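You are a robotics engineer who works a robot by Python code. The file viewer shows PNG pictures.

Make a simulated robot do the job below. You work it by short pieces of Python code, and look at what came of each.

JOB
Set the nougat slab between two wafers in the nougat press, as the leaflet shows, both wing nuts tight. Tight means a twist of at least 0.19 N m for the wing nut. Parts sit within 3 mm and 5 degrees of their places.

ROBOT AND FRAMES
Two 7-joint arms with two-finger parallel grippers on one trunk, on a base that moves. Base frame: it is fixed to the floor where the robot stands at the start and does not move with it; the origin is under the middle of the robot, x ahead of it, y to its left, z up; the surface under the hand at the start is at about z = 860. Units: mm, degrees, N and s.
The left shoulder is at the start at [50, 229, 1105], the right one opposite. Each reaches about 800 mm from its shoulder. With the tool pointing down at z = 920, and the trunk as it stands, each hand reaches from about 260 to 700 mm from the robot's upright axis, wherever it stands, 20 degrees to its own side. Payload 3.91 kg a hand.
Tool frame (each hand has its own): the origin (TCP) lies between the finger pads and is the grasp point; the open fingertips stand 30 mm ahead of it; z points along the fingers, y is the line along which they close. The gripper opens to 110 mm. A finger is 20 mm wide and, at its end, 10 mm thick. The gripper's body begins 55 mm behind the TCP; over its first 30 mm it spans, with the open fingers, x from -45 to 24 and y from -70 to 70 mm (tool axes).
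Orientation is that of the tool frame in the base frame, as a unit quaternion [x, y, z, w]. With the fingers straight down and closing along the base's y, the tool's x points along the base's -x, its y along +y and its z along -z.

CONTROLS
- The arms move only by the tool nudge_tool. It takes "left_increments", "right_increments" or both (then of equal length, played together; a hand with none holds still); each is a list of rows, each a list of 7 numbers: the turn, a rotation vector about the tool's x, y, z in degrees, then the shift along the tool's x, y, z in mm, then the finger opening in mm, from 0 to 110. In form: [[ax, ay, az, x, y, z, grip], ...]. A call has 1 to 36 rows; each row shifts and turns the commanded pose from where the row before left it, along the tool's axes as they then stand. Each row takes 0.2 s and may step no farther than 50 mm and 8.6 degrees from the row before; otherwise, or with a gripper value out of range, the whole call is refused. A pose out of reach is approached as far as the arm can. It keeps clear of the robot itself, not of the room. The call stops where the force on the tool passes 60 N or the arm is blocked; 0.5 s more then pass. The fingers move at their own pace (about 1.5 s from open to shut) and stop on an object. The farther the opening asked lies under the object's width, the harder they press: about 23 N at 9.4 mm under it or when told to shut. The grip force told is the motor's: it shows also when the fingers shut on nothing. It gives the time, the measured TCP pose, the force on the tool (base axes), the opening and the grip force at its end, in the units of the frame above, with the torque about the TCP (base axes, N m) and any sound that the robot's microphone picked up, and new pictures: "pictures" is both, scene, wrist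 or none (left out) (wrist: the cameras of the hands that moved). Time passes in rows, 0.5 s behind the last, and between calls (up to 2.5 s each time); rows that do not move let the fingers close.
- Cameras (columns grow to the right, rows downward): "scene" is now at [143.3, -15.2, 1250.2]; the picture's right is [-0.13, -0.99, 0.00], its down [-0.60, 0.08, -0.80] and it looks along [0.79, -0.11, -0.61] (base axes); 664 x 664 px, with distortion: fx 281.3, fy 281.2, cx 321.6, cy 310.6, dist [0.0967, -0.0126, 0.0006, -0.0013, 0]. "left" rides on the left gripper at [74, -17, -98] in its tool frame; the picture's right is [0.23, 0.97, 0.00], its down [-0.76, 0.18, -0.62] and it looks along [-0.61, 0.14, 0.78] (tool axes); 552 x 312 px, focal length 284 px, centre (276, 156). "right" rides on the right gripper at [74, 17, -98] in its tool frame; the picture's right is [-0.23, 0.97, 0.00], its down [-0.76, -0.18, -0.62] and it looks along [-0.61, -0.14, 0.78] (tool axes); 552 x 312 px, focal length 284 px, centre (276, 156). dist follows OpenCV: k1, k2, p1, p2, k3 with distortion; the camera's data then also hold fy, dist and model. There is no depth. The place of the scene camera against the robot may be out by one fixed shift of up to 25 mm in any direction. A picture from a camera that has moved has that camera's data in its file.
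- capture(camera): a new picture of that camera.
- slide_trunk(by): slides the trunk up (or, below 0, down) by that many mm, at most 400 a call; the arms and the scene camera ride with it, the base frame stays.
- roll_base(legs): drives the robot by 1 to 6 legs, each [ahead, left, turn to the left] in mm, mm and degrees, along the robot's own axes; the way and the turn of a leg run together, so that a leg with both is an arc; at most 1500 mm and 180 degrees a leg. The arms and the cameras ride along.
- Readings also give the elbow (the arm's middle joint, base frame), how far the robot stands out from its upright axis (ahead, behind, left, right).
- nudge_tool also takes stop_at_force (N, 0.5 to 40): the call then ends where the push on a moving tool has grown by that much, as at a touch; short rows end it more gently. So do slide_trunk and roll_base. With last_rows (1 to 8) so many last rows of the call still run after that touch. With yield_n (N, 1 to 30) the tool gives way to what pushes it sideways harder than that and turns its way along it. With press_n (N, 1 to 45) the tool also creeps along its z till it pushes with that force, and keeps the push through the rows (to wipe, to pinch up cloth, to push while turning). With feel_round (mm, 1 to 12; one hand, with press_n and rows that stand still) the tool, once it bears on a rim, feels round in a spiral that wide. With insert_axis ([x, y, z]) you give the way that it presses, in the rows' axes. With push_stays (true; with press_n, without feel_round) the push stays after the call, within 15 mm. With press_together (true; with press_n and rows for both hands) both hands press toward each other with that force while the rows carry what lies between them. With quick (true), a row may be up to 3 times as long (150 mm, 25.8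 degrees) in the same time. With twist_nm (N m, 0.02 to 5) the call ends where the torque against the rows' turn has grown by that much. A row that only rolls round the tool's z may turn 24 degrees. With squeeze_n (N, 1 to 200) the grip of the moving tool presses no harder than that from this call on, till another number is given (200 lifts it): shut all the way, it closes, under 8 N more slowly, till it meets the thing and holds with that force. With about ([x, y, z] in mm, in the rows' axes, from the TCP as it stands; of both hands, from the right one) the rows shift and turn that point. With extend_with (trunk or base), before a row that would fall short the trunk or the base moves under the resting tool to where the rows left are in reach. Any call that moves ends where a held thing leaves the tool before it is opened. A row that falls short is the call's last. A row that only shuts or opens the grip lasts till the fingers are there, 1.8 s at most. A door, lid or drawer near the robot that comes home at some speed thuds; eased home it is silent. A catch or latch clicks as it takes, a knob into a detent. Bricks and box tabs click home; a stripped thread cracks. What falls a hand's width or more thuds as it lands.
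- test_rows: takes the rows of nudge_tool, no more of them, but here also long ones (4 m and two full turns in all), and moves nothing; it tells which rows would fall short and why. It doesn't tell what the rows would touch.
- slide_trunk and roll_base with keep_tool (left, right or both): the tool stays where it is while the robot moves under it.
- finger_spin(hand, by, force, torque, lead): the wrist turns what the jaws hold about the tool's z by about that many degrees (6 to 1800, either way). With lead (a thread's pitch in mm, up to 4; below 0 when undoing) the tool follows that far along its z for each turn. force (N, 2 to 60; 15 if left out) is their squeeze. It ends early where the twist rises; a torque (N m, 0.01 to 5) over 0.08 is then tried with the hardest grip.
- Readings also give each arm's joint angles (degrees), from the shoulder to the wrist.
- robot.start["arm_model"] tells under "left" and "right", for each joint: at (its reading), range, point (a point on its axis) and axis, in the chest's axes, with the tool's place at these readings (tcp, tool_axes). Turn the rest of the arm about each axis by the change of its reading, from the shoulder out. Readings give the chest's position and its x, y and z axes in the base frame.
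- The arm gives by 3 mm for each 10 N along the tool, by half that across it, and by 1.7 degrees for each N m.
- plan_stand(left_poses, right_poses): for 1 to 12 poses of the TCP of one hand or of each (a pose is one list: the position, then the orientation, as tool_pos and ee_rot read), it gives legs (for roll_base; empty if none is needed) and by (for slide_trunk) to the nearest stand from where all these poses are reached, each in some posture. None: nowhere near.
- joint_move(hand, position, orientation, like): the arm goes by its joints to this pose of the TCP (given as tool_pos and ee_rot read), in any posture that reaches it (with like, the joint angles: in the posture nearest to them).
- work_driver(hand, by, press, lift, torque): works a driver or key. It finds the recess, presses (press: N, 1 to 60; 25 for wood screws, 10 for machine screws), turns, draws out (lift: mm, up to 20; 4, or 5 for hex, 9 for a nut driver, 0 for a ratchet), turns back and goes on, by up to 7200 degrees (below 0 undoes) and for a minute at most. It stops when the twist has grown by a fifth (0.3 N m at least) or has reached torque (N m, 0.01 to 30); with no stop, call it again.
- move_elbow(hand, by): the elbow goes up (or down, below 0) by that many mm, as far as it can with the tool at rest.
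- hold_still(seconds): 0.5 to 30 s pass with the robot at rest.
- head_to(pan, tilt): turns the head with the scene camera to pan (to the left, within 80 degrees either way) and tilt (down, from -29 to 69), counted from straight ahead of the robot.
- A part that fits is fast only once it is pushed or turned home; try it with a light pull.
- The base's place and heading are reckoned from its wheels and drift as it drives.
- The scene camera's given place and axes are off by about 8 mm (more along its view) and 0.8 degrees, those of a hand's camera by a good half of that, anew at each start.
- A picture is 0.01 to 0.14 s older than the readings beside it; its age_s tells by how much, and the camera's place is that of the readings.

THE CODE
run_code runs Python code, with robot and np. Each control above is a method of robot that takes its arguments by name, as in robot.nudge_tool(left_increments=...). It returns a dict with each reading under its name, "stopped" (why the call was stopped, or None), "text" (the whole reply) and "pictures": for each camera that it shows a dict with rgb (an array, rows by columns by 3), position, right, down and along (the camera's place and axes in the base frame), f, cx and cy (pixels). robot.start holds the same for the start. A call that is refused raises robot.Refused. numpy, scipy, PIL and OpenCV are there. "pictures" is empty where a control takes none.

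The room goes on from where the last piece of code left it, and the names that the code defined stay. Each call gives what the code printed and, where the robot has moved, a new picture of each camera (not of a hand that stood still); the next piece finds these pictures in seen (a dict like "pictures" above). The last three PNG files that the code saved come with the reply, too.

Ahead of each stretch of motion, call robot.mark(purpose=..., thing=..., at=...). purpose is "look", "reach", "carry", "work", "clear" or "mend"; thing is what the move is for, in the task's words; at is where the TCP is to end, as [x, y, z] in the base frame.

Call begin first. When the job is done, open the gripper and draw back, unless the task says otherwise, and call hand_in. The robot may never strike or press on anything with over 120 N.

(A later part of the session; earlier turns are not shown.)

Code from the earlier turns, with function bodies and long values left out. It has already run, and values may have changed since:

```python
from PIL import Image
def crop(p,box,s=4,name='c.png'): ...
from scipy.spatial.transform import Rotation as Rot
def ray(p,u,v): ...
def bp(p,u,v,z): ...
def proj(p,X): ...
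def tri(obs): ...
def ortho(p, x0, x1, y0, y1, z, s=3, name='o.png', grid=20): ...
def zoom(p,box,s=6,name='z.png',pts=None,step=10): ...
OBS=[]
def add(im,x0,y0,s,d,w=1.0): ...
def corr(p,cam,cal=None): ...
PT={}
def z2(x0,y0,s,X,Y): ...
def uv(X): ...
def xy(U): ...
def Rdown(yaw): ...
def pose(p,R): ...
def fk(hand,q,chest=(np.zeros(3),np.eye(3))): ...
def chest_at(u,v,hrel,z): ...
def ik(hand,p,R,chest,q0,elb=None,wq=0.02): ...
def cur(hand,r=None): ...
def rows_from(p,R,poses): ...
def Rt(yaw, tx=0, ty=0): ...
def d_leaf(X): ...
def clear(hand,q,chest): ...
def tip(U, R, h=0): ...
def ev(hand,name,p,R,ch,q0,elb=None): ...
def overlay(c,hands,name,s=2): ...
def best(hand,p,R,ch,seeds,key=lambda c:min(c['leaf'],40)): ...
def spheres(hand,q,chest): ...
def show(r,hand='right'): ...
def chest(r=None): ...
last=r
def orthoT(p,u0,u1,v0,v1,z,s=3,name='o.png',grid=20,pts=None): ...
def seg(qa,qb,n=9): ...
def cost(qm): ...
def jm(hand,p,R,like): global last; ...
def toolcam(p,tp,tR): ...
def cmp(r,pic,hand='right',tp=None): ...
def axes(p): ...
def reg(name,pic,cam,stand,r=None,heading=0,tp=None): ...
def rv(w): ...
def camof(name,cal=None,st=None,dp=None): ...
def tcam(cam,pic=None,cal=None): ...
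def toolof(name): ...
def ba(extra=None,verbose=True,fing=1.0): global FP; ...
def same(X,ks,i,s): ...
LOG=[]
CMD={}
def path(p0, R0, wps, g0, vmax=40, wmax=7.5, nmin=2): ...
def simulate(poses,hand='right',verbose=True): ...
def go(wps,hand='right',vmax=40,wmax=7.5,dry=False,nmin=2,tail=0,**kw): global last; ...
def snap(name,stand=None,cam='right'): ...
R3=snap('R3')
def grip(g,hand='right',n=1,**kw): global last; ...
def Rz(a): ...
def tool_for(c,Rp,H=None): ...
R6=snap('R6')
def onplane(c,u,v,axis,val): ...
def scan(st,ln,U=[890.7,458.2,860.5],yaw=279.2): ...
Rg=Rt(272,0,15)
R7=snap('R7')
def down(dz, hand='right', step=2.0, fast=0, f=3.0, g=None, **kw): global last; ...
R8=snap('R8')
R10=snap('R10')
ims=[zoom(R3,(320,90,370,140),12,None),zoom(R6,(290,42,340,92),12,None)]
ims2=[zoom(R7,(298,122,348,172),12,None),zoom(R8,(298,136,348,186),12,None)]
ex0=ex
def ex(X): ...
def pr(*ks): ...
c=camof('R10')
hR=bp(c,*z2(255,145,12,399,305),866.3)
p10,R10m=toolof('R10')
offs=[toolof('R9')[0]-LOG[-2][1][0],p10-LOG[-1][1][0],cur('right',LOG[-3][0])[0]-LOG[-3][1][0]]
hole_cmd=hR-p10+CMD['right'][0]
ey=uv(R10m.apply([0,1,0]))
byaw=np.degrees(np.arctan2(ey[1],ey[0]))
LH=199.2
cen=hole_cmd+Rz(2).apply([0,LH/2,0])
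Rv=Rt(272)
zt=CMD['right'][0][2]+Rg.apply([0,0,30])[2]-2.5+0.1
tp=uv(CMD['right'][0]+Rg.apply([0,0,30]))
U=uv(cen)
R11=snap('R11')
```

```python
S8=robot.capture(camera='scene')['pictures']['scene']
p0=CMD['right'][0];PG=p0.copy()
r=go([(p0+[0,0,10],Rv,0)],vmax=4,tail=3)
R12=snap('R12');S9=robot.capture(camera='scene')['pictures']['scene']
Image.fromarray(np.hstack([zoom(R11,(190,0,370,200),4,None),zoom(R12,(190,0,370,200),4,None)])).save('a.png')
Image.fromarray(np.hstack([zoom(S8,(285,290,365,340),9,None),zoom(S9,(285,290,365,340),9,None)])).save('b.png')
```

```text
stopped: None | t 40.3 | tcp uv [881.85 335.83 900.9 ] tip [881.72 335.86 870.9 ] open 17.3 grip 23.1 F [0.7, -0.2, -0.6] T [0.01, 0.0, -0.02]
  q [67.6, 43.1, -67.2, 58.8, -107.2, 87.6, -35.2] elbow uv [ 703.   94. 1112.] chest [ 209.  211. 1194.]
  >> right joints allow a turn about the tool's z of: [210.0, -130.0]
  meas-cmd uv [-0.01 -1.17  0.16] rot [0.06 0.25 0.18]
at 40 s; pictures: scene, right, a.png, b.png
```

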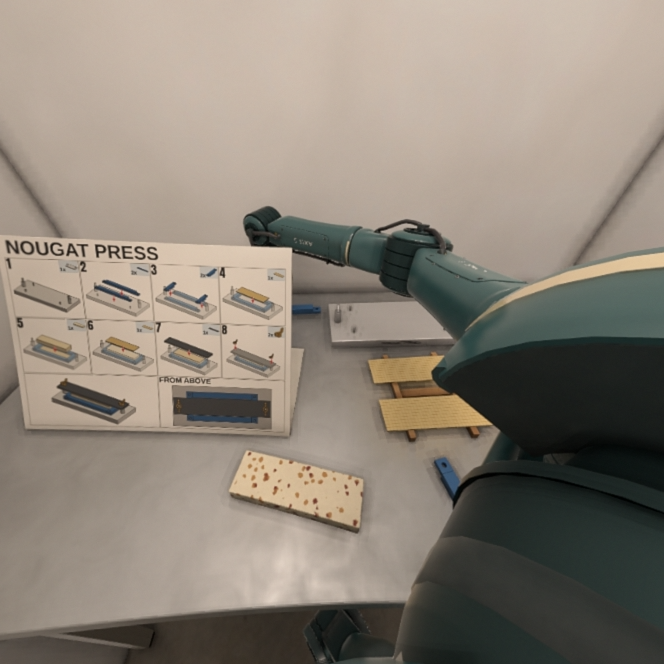

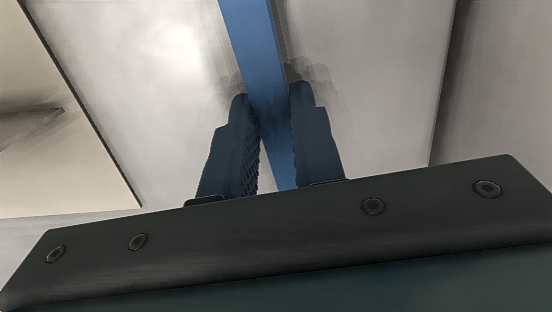

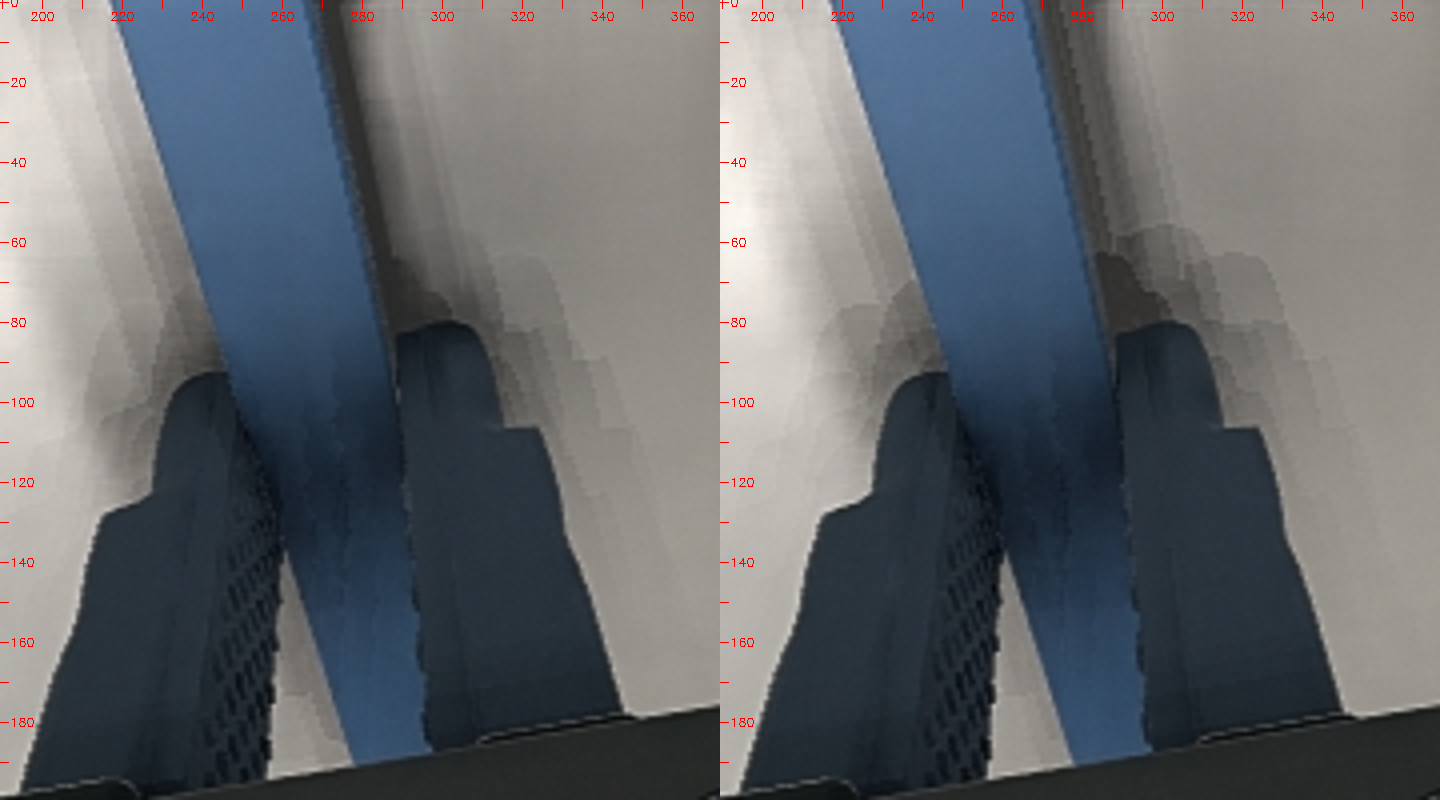

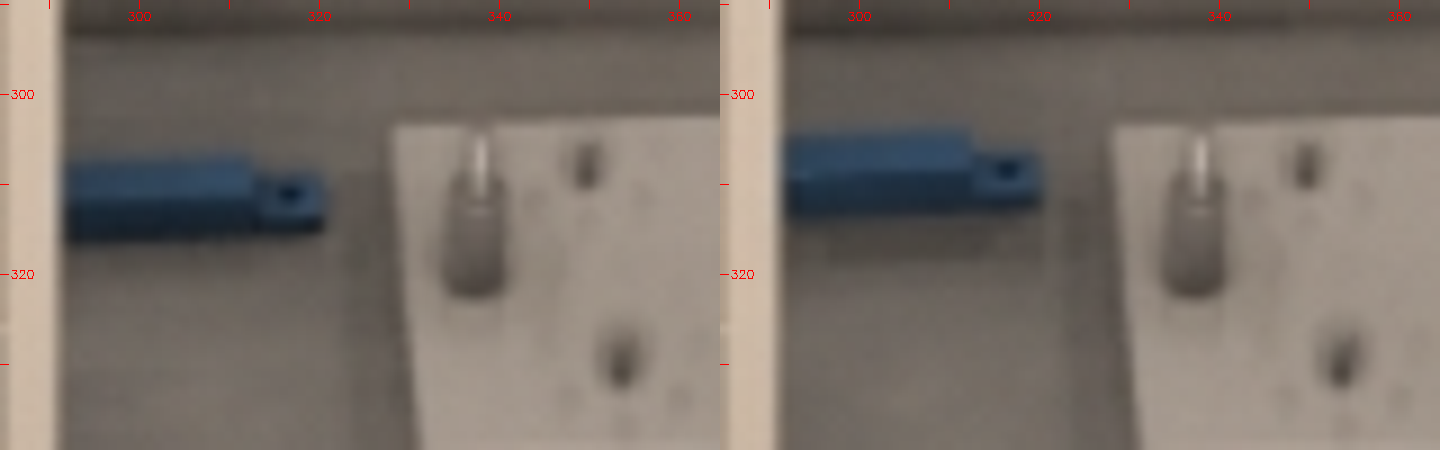

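```python
from scipy.ndimage import map_coordinates, gaussian_filter1d
def edge(pic,a,b,chan=None,half=4,n=None,sign=0,sig=0.7):
    # subpixel edge points near the segment a-b (pixels)
    im=pic['rgb'].astype(float);f=im@np.array(chan if chan is not None else [.3,.59,.11])
    a=np.array(a,float);b=np.array(b,float);L=np.linalg.norm(b-a);d=(b-a)/L;nn=np.array([-d[1],d[0]])
    n=n or max(4,int(L/2));out=[];s=np.arange(-half-2,half+2.01,0.1)
    for t in np.linspace(0,1,n):
        c=a+(b-a)*t;pr_=0
        for k in(-1,0,1):
            P_=c+k*d*0.8+np.outer(s,nn);pr_=pr_+map_coordinates(f,[P_[:,1],P_[:,0]],order=1,mode='nearest')
        g=gaussian_filter1d(pr_,sig*10,order=1);g=np.abs(g) if sign==0 else g*sign
        g[np.abs(s)>half]=0;out.append(c+s[np.argmax(g)]*nn)
    return np.array(out)
def line(P_):
    P_=np.array(P_);k=np.ones(len(P_),bool)
    for _ in range(4):
        m=P_[k].mean(0);d=np.linalg.svd(P_[k]-m)[2][0];e=np.abs((P_-m)@[-d[1],d[0]]);k=e<=max(2.5*np.median(e),0.1)
    return m,d
def colat(l,row): return l[0][0]+(row-l[0][1])*l[1][0]/l[1][1]
def barcheck(pic):
    l1=line(edge(pic,(217.5,2),(243,80),[1,0,0]));l2=line(edge(pic,(266.5,2),(284,80),[1,0,0]));l3=line(edge(pic,(263,145),(277,186),[1,0,0]))
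    out=[round(colat(l1,0),2),round(colat(l1,80),2),round(colat(l2,0),2),round(colat(l2,80),2),round(colat(l3,165),2)]
    print(out);return l1,l2,l3
for p_ in(R11,R12): l1,l2,l3=barcheck(p_)
tc=tcam('right')
for z in(16,17,18,19):
    A_=[onplane(tc,colat(l,row),row,2,z) for l,row in((l1,0),(l1,80),(l3,165),(l2,0),(l2,80))];print(z,[a[:2] for a in A_])
```

```text
[np.float64(217.03), np.float64(242.52), np.float64(265.06), np.float64(283.12), np.float64(269.8)]
[np.float64(217.01), np.float64(242.59), np.float64(264.37), np.float64(284.75), np.float64(269.77)]
16 [array([53.88, -8.57]), array([21.98, -8.6 ]), array([-28.09,  -8.66]), array([49.94,  8.44]), array([17.82,  9.35])]
17 [array([53.75, -8.78]), array([21.58, -8.82]), array([-28.91,  -8.88]), array([49.78,  8.37]), array([17.38,  9.28])]
18 [array([53.62, -9.  ]), array([21.18, -9.04]), array([-29.74,  -9.1 ]), array([49.62,  8.3 ]), array([16.95,  9.22])]
19 [array([53.5 , -9.22]), array([20.78, -9.26]), array([-30.56,  -9.31]), array([49.46,  8.22]), array([16.51,  9.15])]
at 40 s; pictures: none, as the robot has not moved
```

```python
robot.mark(purpose="carry", thing="long frame bar onto the far pins", at=[float(a) for a in xy([873.6,57.3,911.5])])
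Rp=Rt(270.9)
r=go([(tip([880,322,900],Rt(271.7)),Rt(271.7),0),(tip([874,178,908],Rp),Rp,0)],vmax=25)
R13=snap('R13');barcheck(R13)
orthoT(camof('R13'),760,920,100,240,880.5,s=7,name='a.png',grid=10,pts=[uv(PT[k]) for k in('pinNLb','pinFLb','pFL','pNL')])
zoom(R13,(0,0,552,200),3,'b.png',pts=proj(camof('R13'),[PT[k] for k in('pinNLb','pinNLt','pinFLt','pFL','pNL','stL')]))
```

```text
stopped: None | t 42.8 | tcp uv [873.25 177.52 937.5 ] tip [873.24 177.61 907.5 ] open 17.3 grip 23.0 F [0.6, -0.6, -0.5] T [-0.02, -0.01, 0.01]
  q [60.5, 71.4, -63.3, 83.1, -98.7, 87.3, -37.4] elbow uv [ 678.  -54. 1147.] chest [ 209.  211. 1194.]
  >> right joints allow a turn about the tool's z of: [210.0, -130.0]
  meas-cmd uv [-0.75 -0.48 -0.5 ] rot [0.16 0.01 0.22]
[np.float64(217.1), np.float64(242.53), np.float64(267.17), np.float64(285.32), np.float64(269.77)]
at 43 s; pictures: scene, right, a.png, b.png
```

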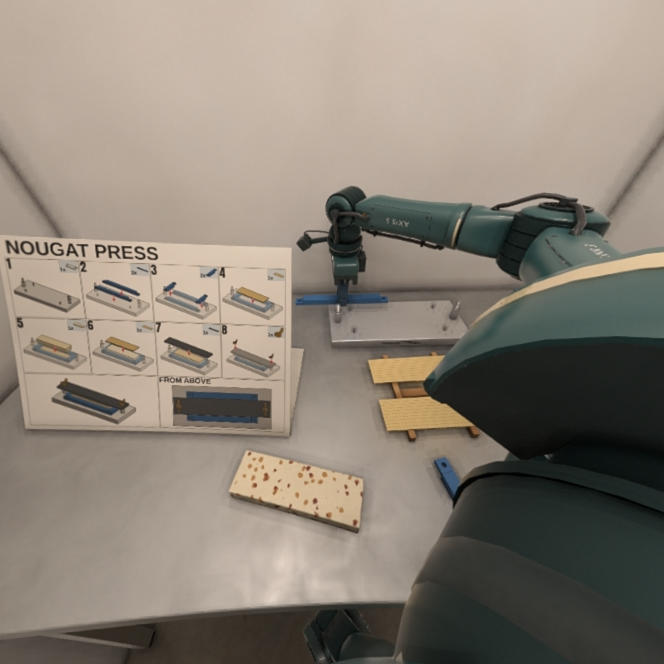

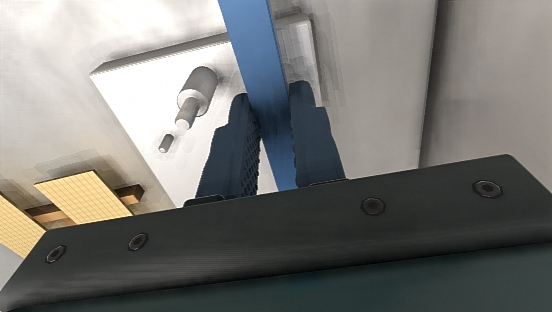

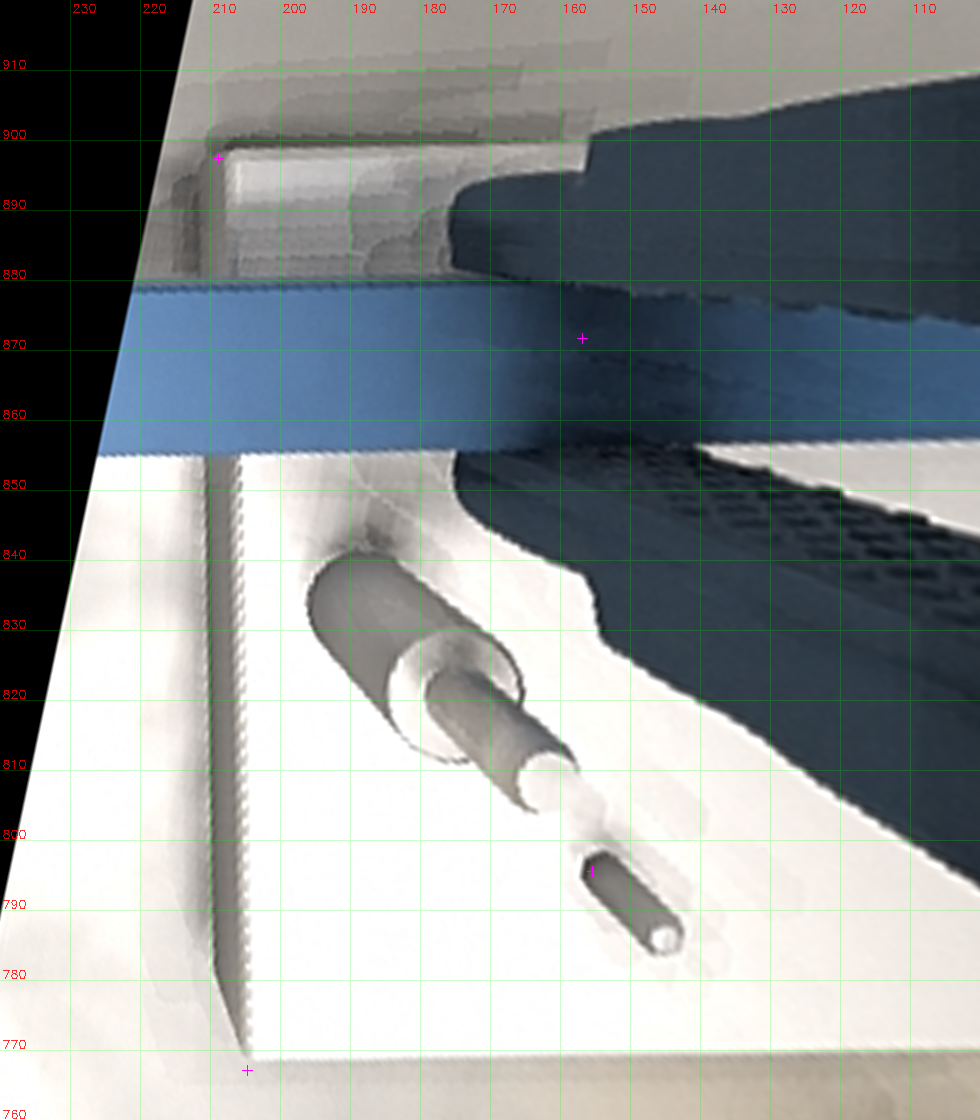

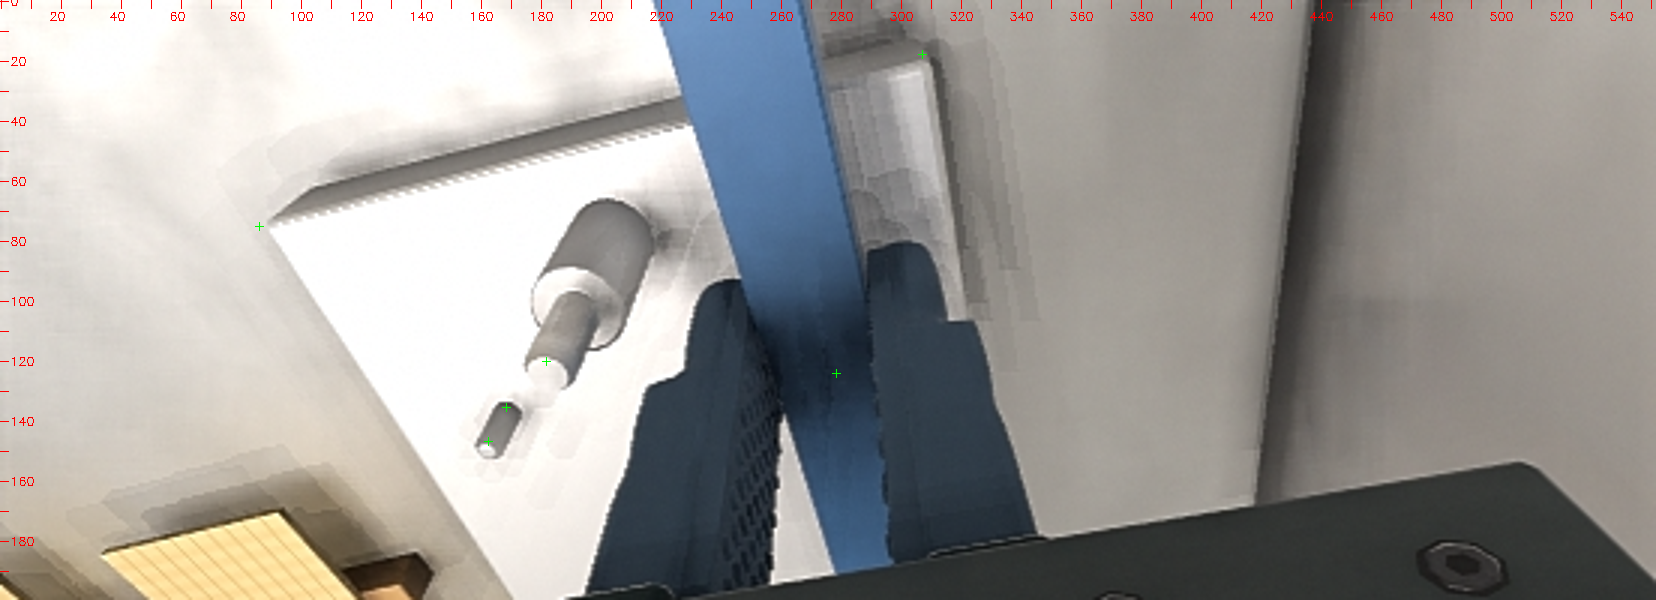

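```python
S10=snap('S10',cam='scene')
zoom(R13,(145,55,235,165),11,'a.png')
zoom(R13,(20,55,150,215),7,'b.png')
zoom(S10,(290,280,480,355),8,'c.png')
```

```text
at 43 s; pictures: a.png, b.png, c.png
```

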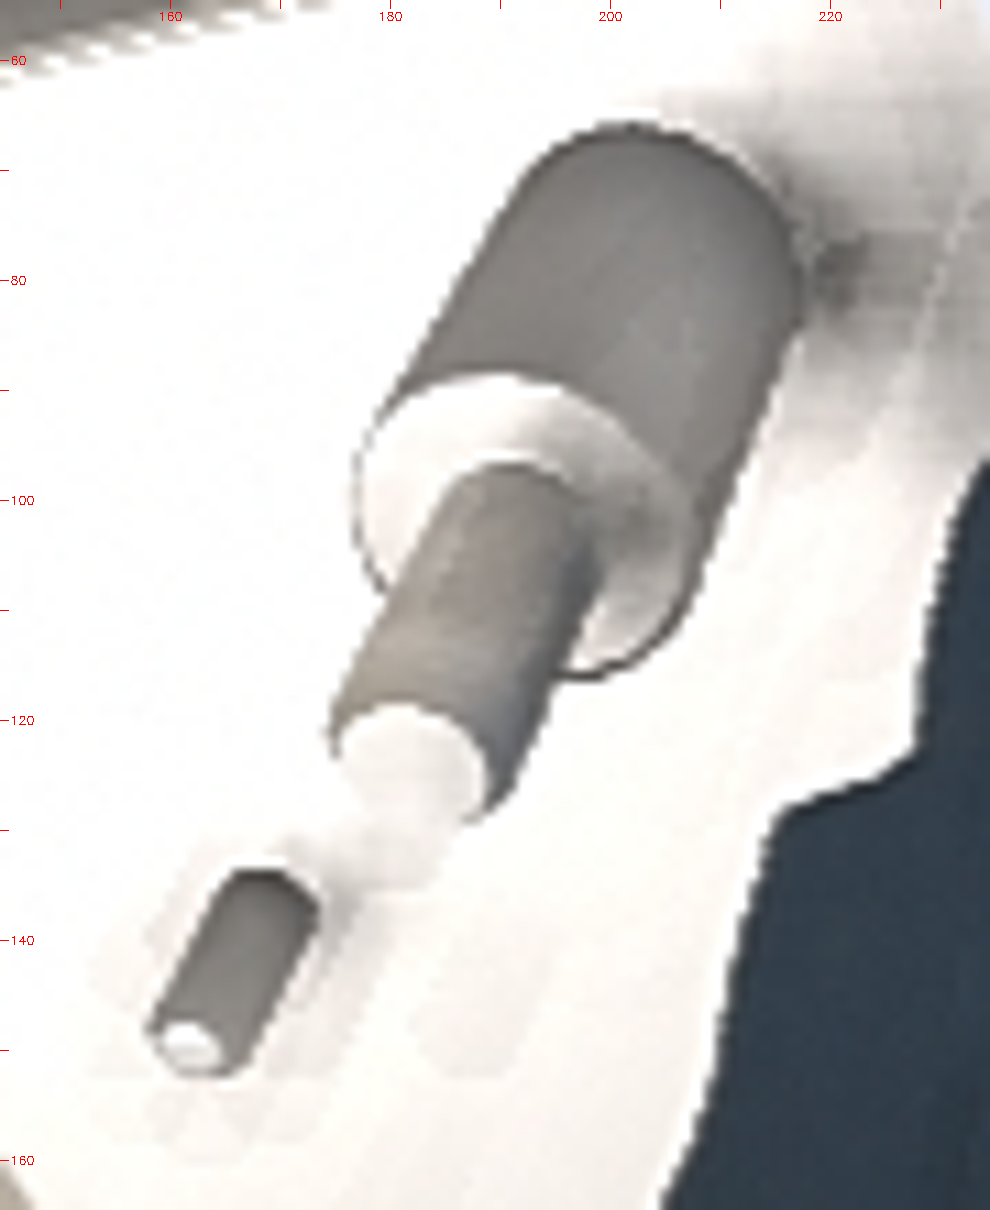

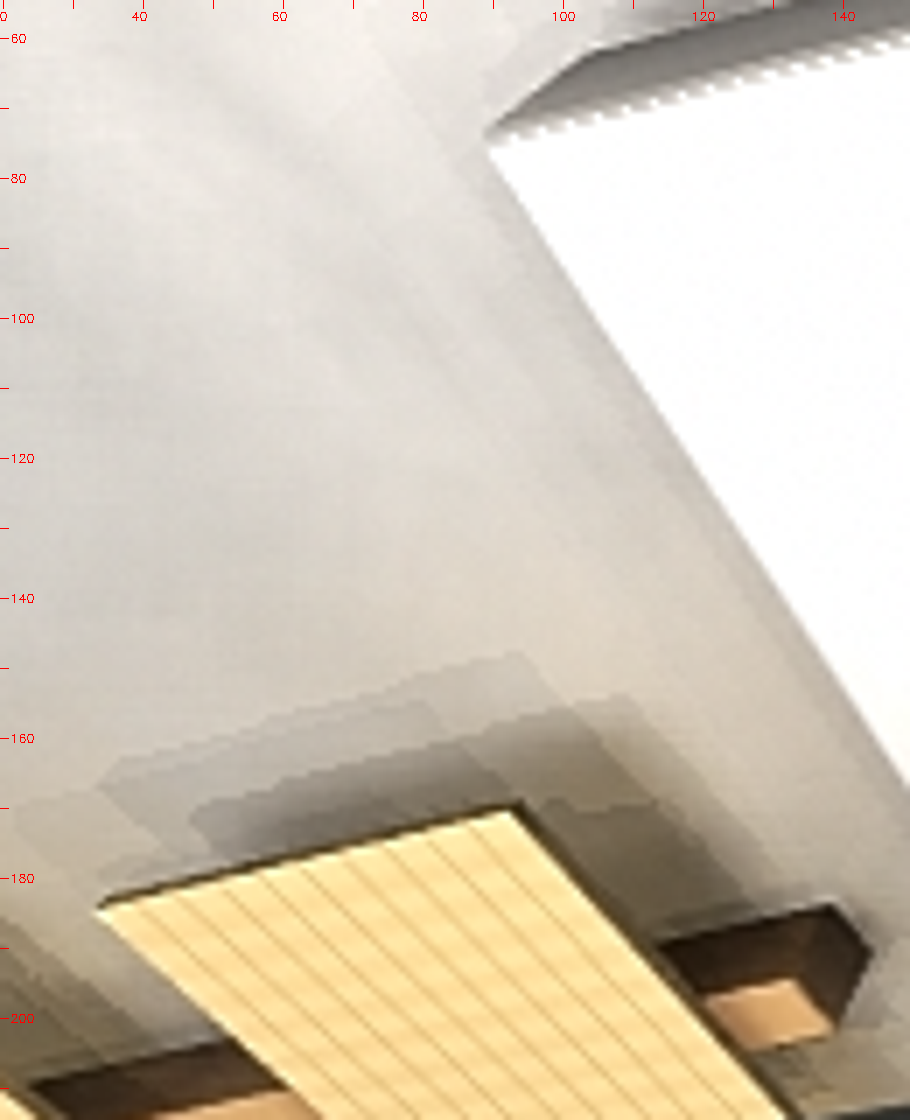

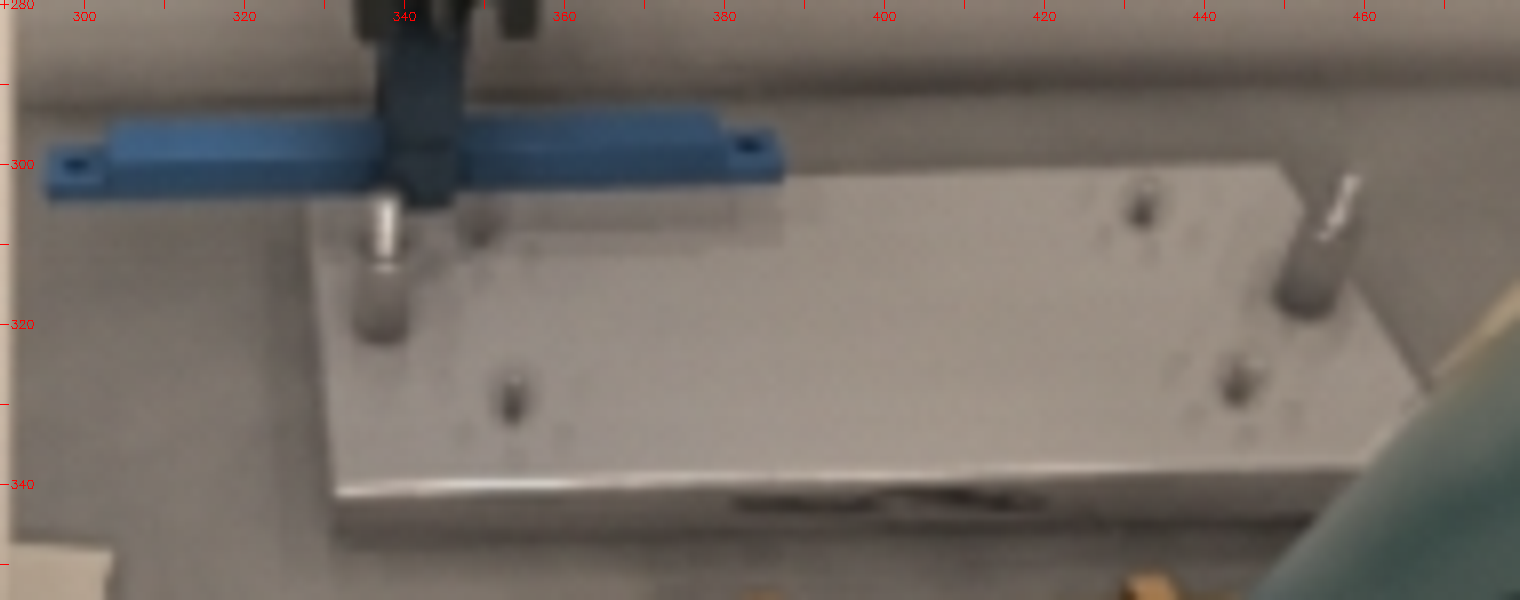

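```python
add('R13',145,55,11,dict(pinNLt=(191,1046),stL=(413,773),postLt=(525,526)),1.5)
add('R13',145,55,11,dict(pinNLb=(263,916),postLb=(646,267)),1.0)
add('R13',20,55,7,dict(w2NL=(98,909),w2FL=(512,809)),1.0)
add('R13',20,55,7,dict(pNL=(486,143)),0.5)
add('R13',0,0,3,dict(pFL=(926,62)),0.5)
for i,o in enumerate(OBS):
    if o[1] in('stL','stR','pNL','pNR','pFL','pFR') and o[0][0]=='S': OBS[i]=o[:4]+(0.4,)
PT['postLt']=PT['stL']-[0,0,22];PT['postLb']=PT['stL']-[0,0,47]
ex1=ex
def ex(X):
    r=ex1(X)+list((X['postLt']-X['stL'])[:2]/.05)+list((X['postLb']-X['stL'])[:2]/.05)+[(X['postLb'][2]-X['pinNLb'][2])/.05]
    return r
ba(ex)
pr('pinFLt','pinFRt','pinNLt','pinNRt','pinNRb','stL','stR','postLt','pNL','pFL','w1NL','nNRb','sb1f')
p,R=toolof('R13');print(uv(p+R.apply([0,0,30])),uv(np.degrees((R*Rp.inv()).as_rotvec())))
pa=uv(PT['pinFLt']-PT['pinFRt']);PYAW=np.degrees(np.arctan2(-pa[0],pa[1]));print(PYAW,np.linalg.norm(pa))
c=camof('R13')
def edge3d(c,A,B,z,chan=None,half=4,sign=0):
    a,b=proj(c,[xy(A),xy(B)]);E=edge(c,a,b,chan,half,sign=sign);U=np.array([uv(bp(c,*e,z)) for e in E])[:,:2];m,d=line(U)
    return m,d
def ang(d): return (np.degrees(np.arctan2(-d[0],d[1]))+90)%180-90
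m,d=edge3d(c,[769,200,880.5],[770.5,105,880.5],880.5);print('near edge',m,ang(d))
m,d=edge3d(c,[898.5,205,880.5],[899.3,165,880.5],880.5);print('far edge',m,ang(d))
c=camof('R2')
m,d=edge3d(c,[769,160,880.5],[773,-70,880.5],880.5);print('near edge R2',m,ang(d))
m,d=edge3d(c,[899,140,880.5],[903,-70,880.5],880.5);print('far edge R2',m,ang(d))
c=camof('S10');hl=bp(c,*z2(290,280,8,76,164),913.8);hr=bp(c,*z2(290,280,8,749,145),913.8);print(uv(hl),uv(hr))
```

```text
cost 72.3 {'scene': array([  0.01,  -2.  ,   3.29,  -0.02,  -0.25,   0.44,   1.05,   0.23, -14.37]), 'left': array([-1.98,  2.92,  7.17, -0.39, -0.12, -0.09]), 'right': array([ 0.99,  5.78,  0.22, -0.16,  0.34,  0.03])} FP [ 9.59 56.14 30.08  0.12] {'0': array([3.02, 5.64, 0.68]), 'A': array([0., 0., 0.])}
fing [ 0.06 -0.05  0.02 -0.11  0.16  0.06 -0.2   0.25]
L0 rms 0.21 dp [ 0.21 -0.06 -0.   -0.   -0.01  0.  ] []
R0 rms 0.22 dp [-0.27 -0.07  0.05 -0.01  0.01  0.01] []
R1 rms 0.35 dp [-0.16 -0.25 -0.13 -0.02  0.02  0.  ] []
R13 rms 0.26 dp [-0.14  0.51 -0.41 -0.02 -0.    0.01] []
R2 rms 0.26 dp [-0.02 -0.14  0.32 -0.02  0.    0.01] []
R3 rms 0.02 dp [ 0.27  0.04  0.02  0.   -0.    0.  ] []
R6 rms 0.16 dp [-0.08  0.21 -0.28  0.    0.01 -0.01] []
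R7 rms 0.21 dp [-0.35  0.01  0.32 -0.01 -0.   -0.  ] []
R8 rms 0.25 dp [ 0.44 -0.22  0.18  0.   -0.    0.01] []
S0 rms 0.23 dp [-0.29  0.28  0.09 -0.01  0.02  0.01] []
S1 rms 0.3 dp [ 0.06 -0.09 -0.59 -0.   -0.01  0.01] []
S2 rms 0.29 dp [ 0.49  0.4   0.08  0.03 -0.02  0.01] [('pNL', array([-0.6, -1.2]))]
S6 rms 0.35 dp [ 0.14 -0.64  0.28  0.    0.02 -0.06] [('stL', array([ 0.1, -1.2])), ('pinNLb', array([-0.2,  0.9]))]
pinFLt [872.13 156.58 895.06]; pinFRt [875.53 -41.91 895.05]; pinNLt [795.51 155.27 895.08]; pinNRt [798.92 -43.22 895.05]; pinNRb [798.92 -43.23 881.45]; stL [833.28 189.13 930.31]; stR [837.76 -75.75 930.25]; postLt [833.27 189.14 909.39]; pNL [769.51 205.24 881.29]; pFL [897.61 208.5  881.41]; w1NL [575.01 124.7  874.44]; nNRb [453.57 186.5  859.66]; sb1f [525.92  53.67 874.18]; 
[872.98 178.18 907.16] [ 0.13 -0.06  0.28]
0.9815347781658975 198.5200251131047
near edge [769.44 157.01] 0.8243091591768632
far edge [898.87 185.98] 0.9098004427170849
near edge R2 [771.    52.11] 0.7472820998946617
far edge R2 [900.79  43.68] 1.0648633614649725
[870.84 278.66 913.8 ] [874.24  80.46 913.8 ]
at 43 s; pictures: none, as the robot has not moved
```

```python
def resync(name,hand='right'):
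    p,R=toolof(name);CMD[hand]=(p,R,CMD[hand][2])
resync('R13')
FARC=uv(PT['pinFLb']+PT['pinFRb'])/2;PYAW=0.92
Rp=Rt(270+PYAW)
r=go([(tip([FARC[0],FARC[1]+25,905],Rp),Rp,0),(tip([FARC[0],FARC[1],899.5],Rp),Rp,0)],vmax=22)
R14=snap('R14');barcheck(R14);S11=snap('S11',cam='scene')
c=camof('R14');p,R=toolof('R14');print(uv(p+R.apply([0,0,30])),uv(np.degrees((R*Rp.inv()).as_rotvec())))
m,d=edge3d(c,[769.5,100,881.4],[771,0,881.4],881.4);print('near edge',m,ang(d),m[0]-(769.44+(157-m[1])*0.016))
m,d=edge3d(c,[900,95,881.4],[900.5,55,881.4],881.4);print('far edge',m,ang(d),m[0]-(898.87+(186-m[1])*0.016))
zoom(S11,(335,285,455,325),12,'a.png',pts=proj(camof('S6'),[PT[k] for k in('pinFLt','pinFRt','pinFLb','pinFRb')]))
```

```text
stopped: None | t 44.8 | tcp uv [874.29  54.22 931.8 ] tip [874.35  54.02 901.8 ] open 17.3 grip 23.6 F [0.2, -0.2, -1.3] T [0.0, -0.02, 0.03]
  q [52.6, 88.1, -64.6, 85.1, -90.4, 78.2, -49.7] elbow uv [ 638. -122. 1183.] chest [ 209.  211. 1194.]
  >> right joints allow a turn about the tool's z of: [220.0, -120.0]
  meas-cmd uv [ 0.45 -3.11  2.3 ] rot [-0.4  -0.11 -0.45]
[np.float64(217.13), np.float64(242.54), np.float64(265.48), np.float64(286.19), np.float64(269.76)]
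[874.08  54.22 901.17] [-0.36 -0.1  -0.4 ]
near edge [772.04  53.91] 0.417736672854943 0.9469284654202283
far edge [901.39  75.5 ] 0.8736885361823568 0.752465018318162
at 45 s; pictures: scene, right, a.png
```

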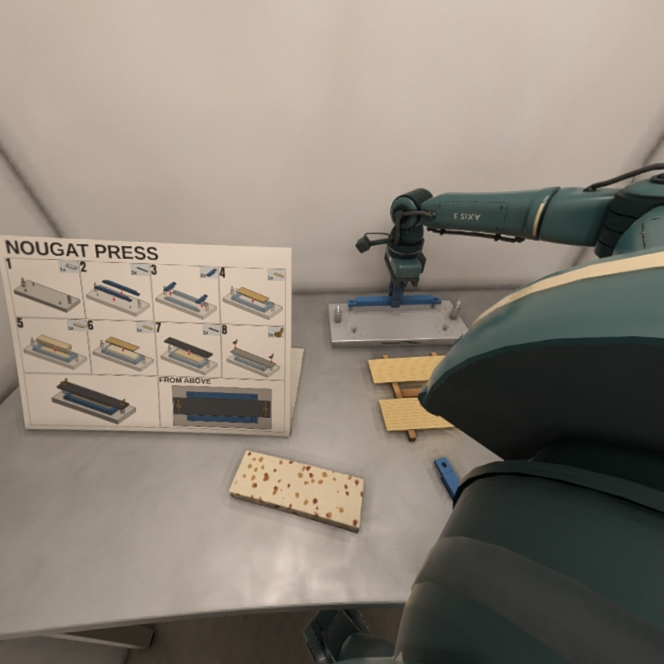

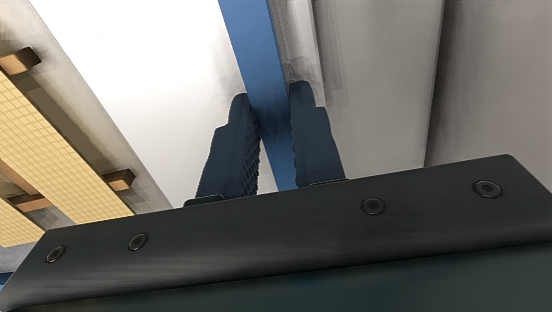

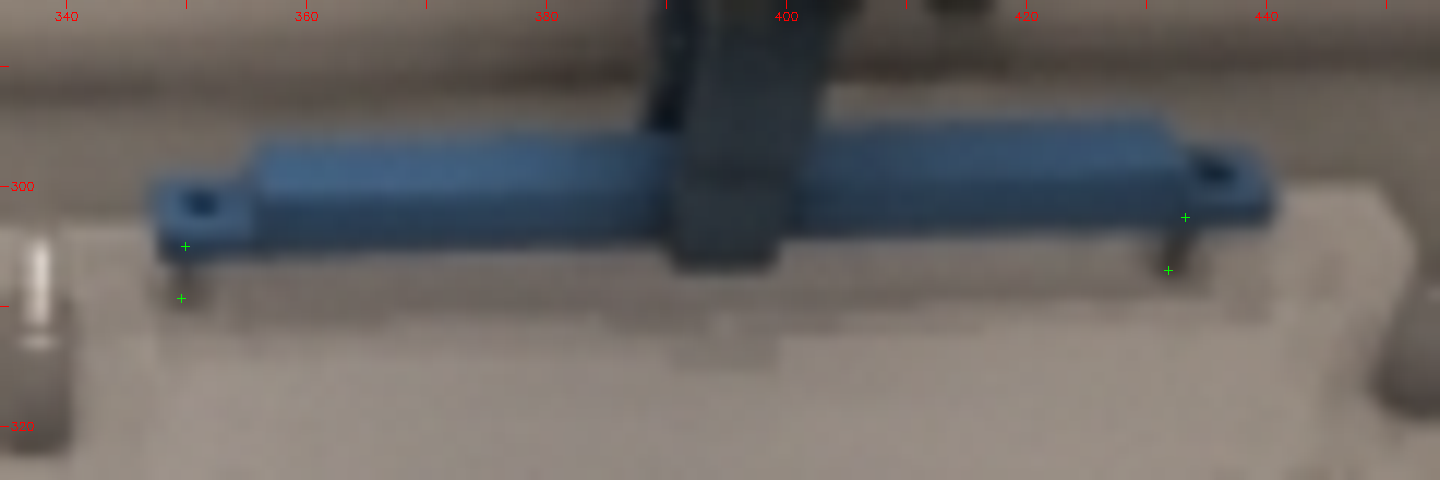

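```python
cmp(last,R14)
def edges_report(name):
    c=camof(name)
    for nm,A,B,z,chn in[('plate near',[770,85,0],[771.3,-5,0],881.4,None),('plate far',[900.3,90,0],[900.7,55,0],881.4,None),('table back',[971,100,0],[972,-20,0],859.7,None),('w2 far',[724,80,0],[731.5,-35,0],874.4,[1,0,0])]:
        A[2]=B[2]=z
        try:
            m,d=edge3d(c,A,B,z,chn);print(name,nm,m,round(ang(d),2),'u at v=50:',round(m[0]+(50-m[1])*d[0]/d[1],2))
        except Exception as e: print(e)
edges_report('R14');edges_report('R2')
pr('w2FL','w2FR')
orthoT(camof('R14'),680,1000,-80,130,881.4,s=4,name='a.png',grid=10)
```

```text
cam in tool [ 74.5   16.14 -96.19] rot [-27.24 -34.59  98.67] | fk-tool [-0.42 -0.28 -0.54] [0.06 0.13 0.07]
R14 plate near [772.13  43.74] 0.34 u at v=50: 772.09
R14 plate far [901.42  73.25] 0.91 u at v=50: 901.79
R14 table back [972.78  47.93] 2.5 u at v=50: 972.69
R14 w2 far [726.92  30.52] 3.36 u at v=50: 725.78
R2 plate near [771.2   43.04] 0.69 u at v=50: 771.12
R2 plate far [899.95  72.97] 1.43 u at v=50: 900.52
R2 table back [972.24  60.5 ] 1.24 u at v=50: 972.46
R2 w2 far [727.6  29.1] 3.65 u at v=50: 726.26
w2FL [720.94 134.58 874.47]; w2FR [732.63 -43.36 874.5 ];
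at 45 s; pictures: a.png
```

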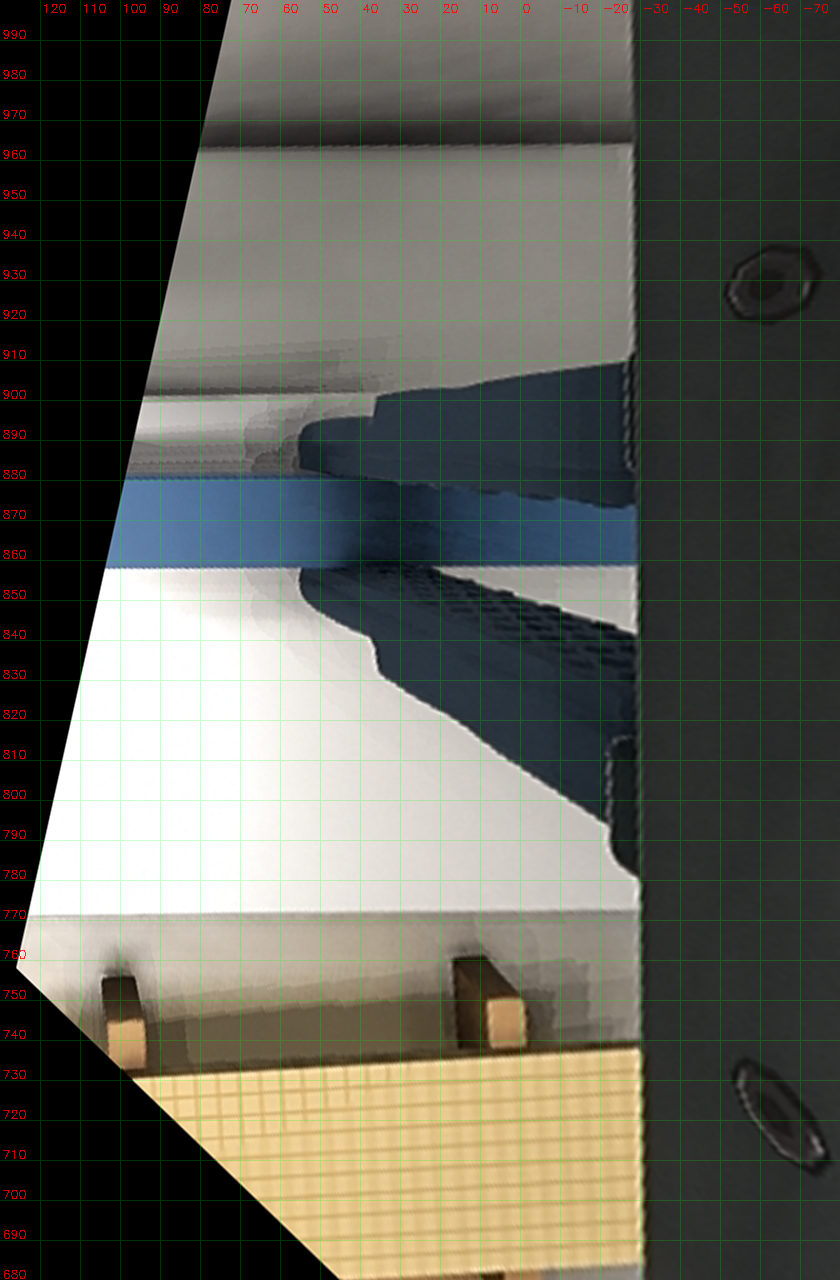

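```python
def rel(du=0,dv=0,dz=0,dyaw=0,hand='right',rot=None,**kw):
    p,R,g=CMD[hand]
    D=Rot.from_rotvec([0,0,np.radians(dyaw)]) if rot is None else Rot.from_rotvec(xy(np.radians(rot)))
    return go([(p+xy([du,dv,dz]),D*R,g)],hand=hand,**kw)
r=rel(0.7,2.9,-2.5,0.15)
R15=snap('R15');S12=snap('S12',cam='scene');edges_report('R15')
p,R=toolof('R15');print(uv(p+R.apply([0,0,30])),uv(np.degrees((R*Rp.inv()).as_rotvec())))
zoom(S12,(335,285,455,325),12,'a.png',pts=proj(camof('S6'),[PT[k] for k in('pinFLt','pinFRt','pinFLb','pinFRb')]+[PT[k]+[0,0,9] for k in('pinFLt','pinFRt')]))
```

```text
stopped: None | t 45.4 | tcp uv [874.93  58.06 928.2 ] tip [874.9   57.93 898.2 ] open 17.3 grip 22.7 F [0.0, -0.1, -0.8] T [0.03, 0.03, 0.02]
  q [52.6, 87.4, -64.5, 85.0, -90.8, 78.3, -49.3] elbow uv [ 643. -118. 1183.] chest [ 209.  211. 1194.]
  >> right joints allow a turn about the tool's z of: [220.0, -120.0]
  meas-cmd uv [ 0.39 -2.17  1.2 ] rot [-0.25  0.06 -0.36]
R15 plate near [773.09  45.41] 0.62 u at v=50: 773.04
R15 plate far [901.85  73.22] 0.95 u at v=50: 902.23
R15 table back [973.51  39.42] 1.59 u at v=50: 973.21
R15 w2 far [728.07  32.19] 3.64 u at v=50: 726.94
[874.61  58.66 898.21] [-0.22 -0.02 -0.25]
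at 45 s; pictures: scene, right, a.png
```

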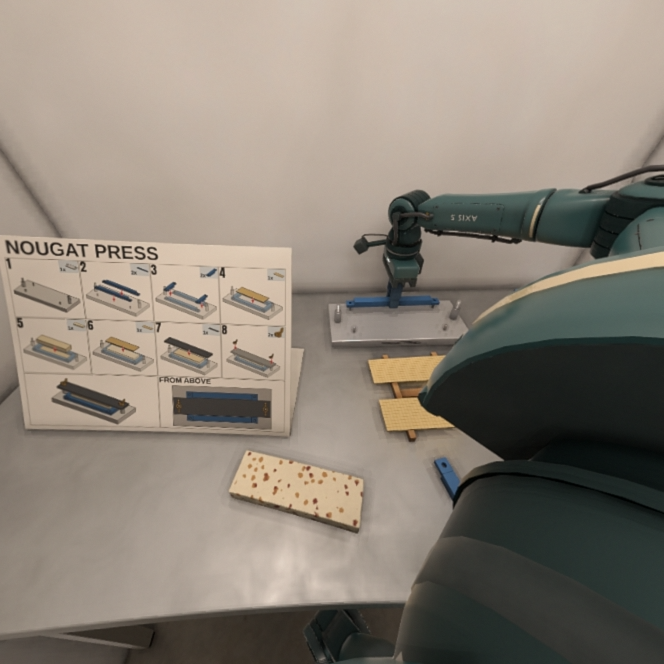

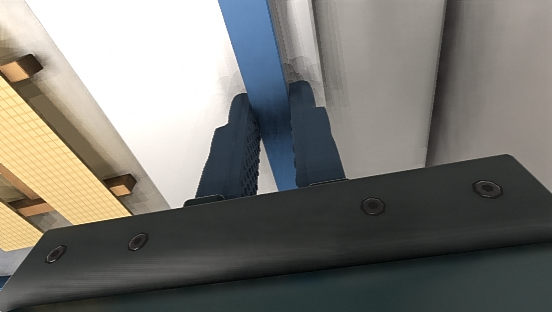

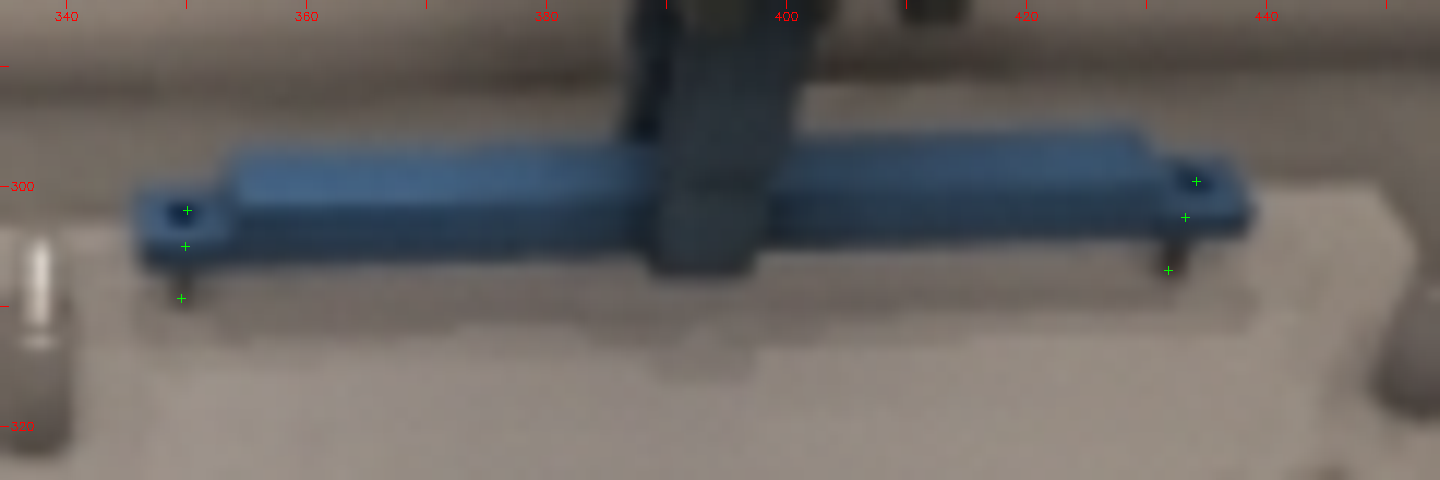

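```python
def lower(dz,du=0,dv=0,dyaw=0,step=1.5,f=3.0,hand='right',fast=None,**kw):
    global last
    p0,R0,g=CMD[hand];R1_=Rot.from_rotvec([0,0,np.radians(dyaw)])*R0;p1=p0+xy([du,dv,0])
    ds=[0.3] if (du or dv or dyaw) else []
    rem=dz-sum(ds)
    if fast:
        n=int(np.ceil(fast/4.5));ds+=[fast/n]*n;rem-=fast
    n=int(np.ceil(rem/step));ds+=[rem/n]*n
    out=[(p1-[0,0,d],R1_,g) for d in np.cumsum(ds)]
    r=robot.nudge_tool(**{hand+'_increments':rows_from(p0,R0,out)},stop_at_force=f,**kw);last=r;show(r,hand)
    p,R=cur(hand)
    CMD[hand]=(p,R,g) if r['stopped'] else out[-1]
    LOG.append((r,CMD[hand]));return r
r=lower(19,du=0.8,dv=-0.5,step=1.3,f=4)
S13=snap('S13',cam='scene');R16=snap('R16');barcheck(R16)
zoom(S13,(335,285,455,325),12,'a.png',pts=proj(camof('S6'),[PT[k] for k in('pinFLt','pinFRt','pinFLb','pinFRb')]))
```

```text
stopped: stopped in row 5 (right hand): the force on the tool changed by as much as was asked; the commanded pose now lies on the row's line, as far along as the tool got | t 46.9 | tcp uv [875.58  57.75 928.7 ] tip [875.5   57.75 898.7 ] open 17.3 grip 23.5 F [-1.0, -0.3, 0.6] T [0.01, -0.02, -0.02]
  q [52.4, 87.3, -64.5, 84.5, -90.4, 77.9, -50.1] elbow uv [ 640. -116. 1179.] chest [ 209.  211. 1194.]
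  >> right joints allow a turn about the tool's z of: [220.0, -120.0]
  >> stopped in row 5 (right hand): the force on the tool changed by as much as was asked; the commanded pose now lies on the row's line, as far along as the tool got
[np.float64(216.91), np.float64(242.5), np.float64(265.59), np.float64(285.22), np.float64(269.86)]
at 47 s; pictures: scene, a.png
```

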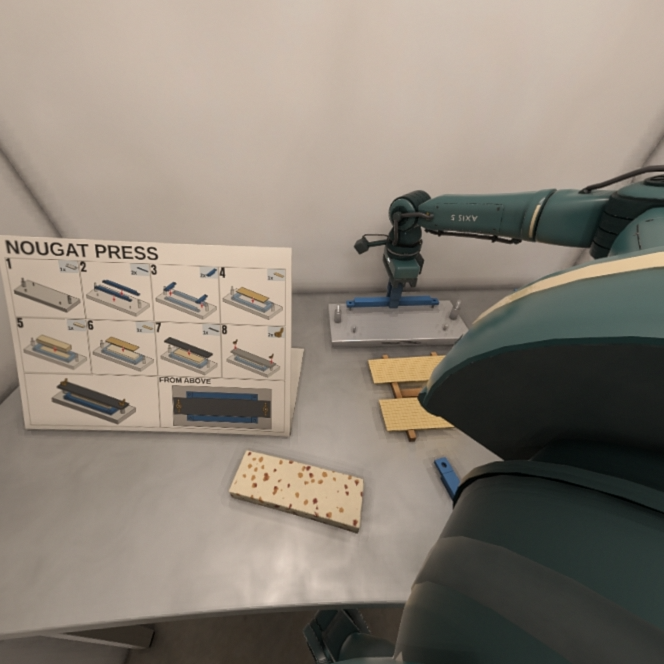

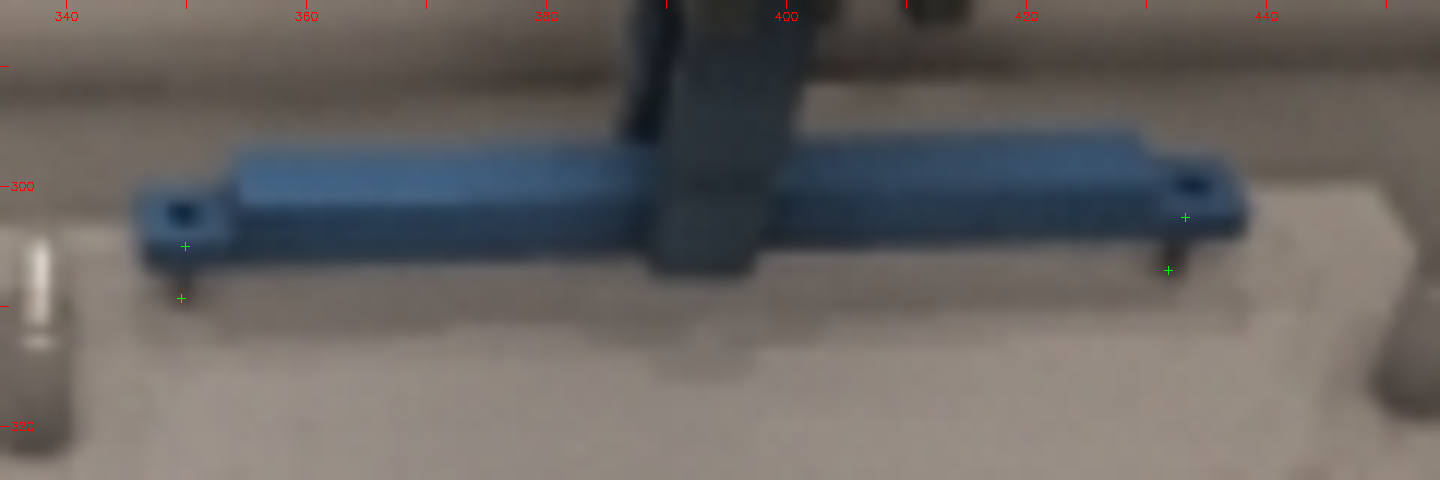

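```python
edges_report('R16');p,R=toolof('R16');print(uv(p+R.apply([0,0,30])),uv(np.degrees((R*Rp.inv()).as_rotvec())))
c=camof('R16')
ims=[orthoT(camof(n),860,915,v0,v0+60,881.4,s=10,name=None,grid=5) for n,v0 in(('R13',150),('R16',40))]
Image.fromarray(np.hstack(ims)).save('a.png')
orthoT(camof('R2'),780,915,-100,160,881.4,s=5,name='b.png',grid=10,pts=[uv(PT[k]) for k in('pinNLb','pinFRb','pinNRb')])
```

```text
R16 plate near [771.82  42.49] 0.57 u at v=50: 771.74
R16 plate far [902.    73.21] 1.04 u at v=50: 902.42
R16 table back [973.71  38.39] 1.02 u at v=50: 973.51
R16 w2 far [726.24  30.82] 3.53 u at v=50: 725.06
[875.76  58.2  898.63] [0.01 0.12 0.08]
at 47 s; pictures: a.png, b.png
```

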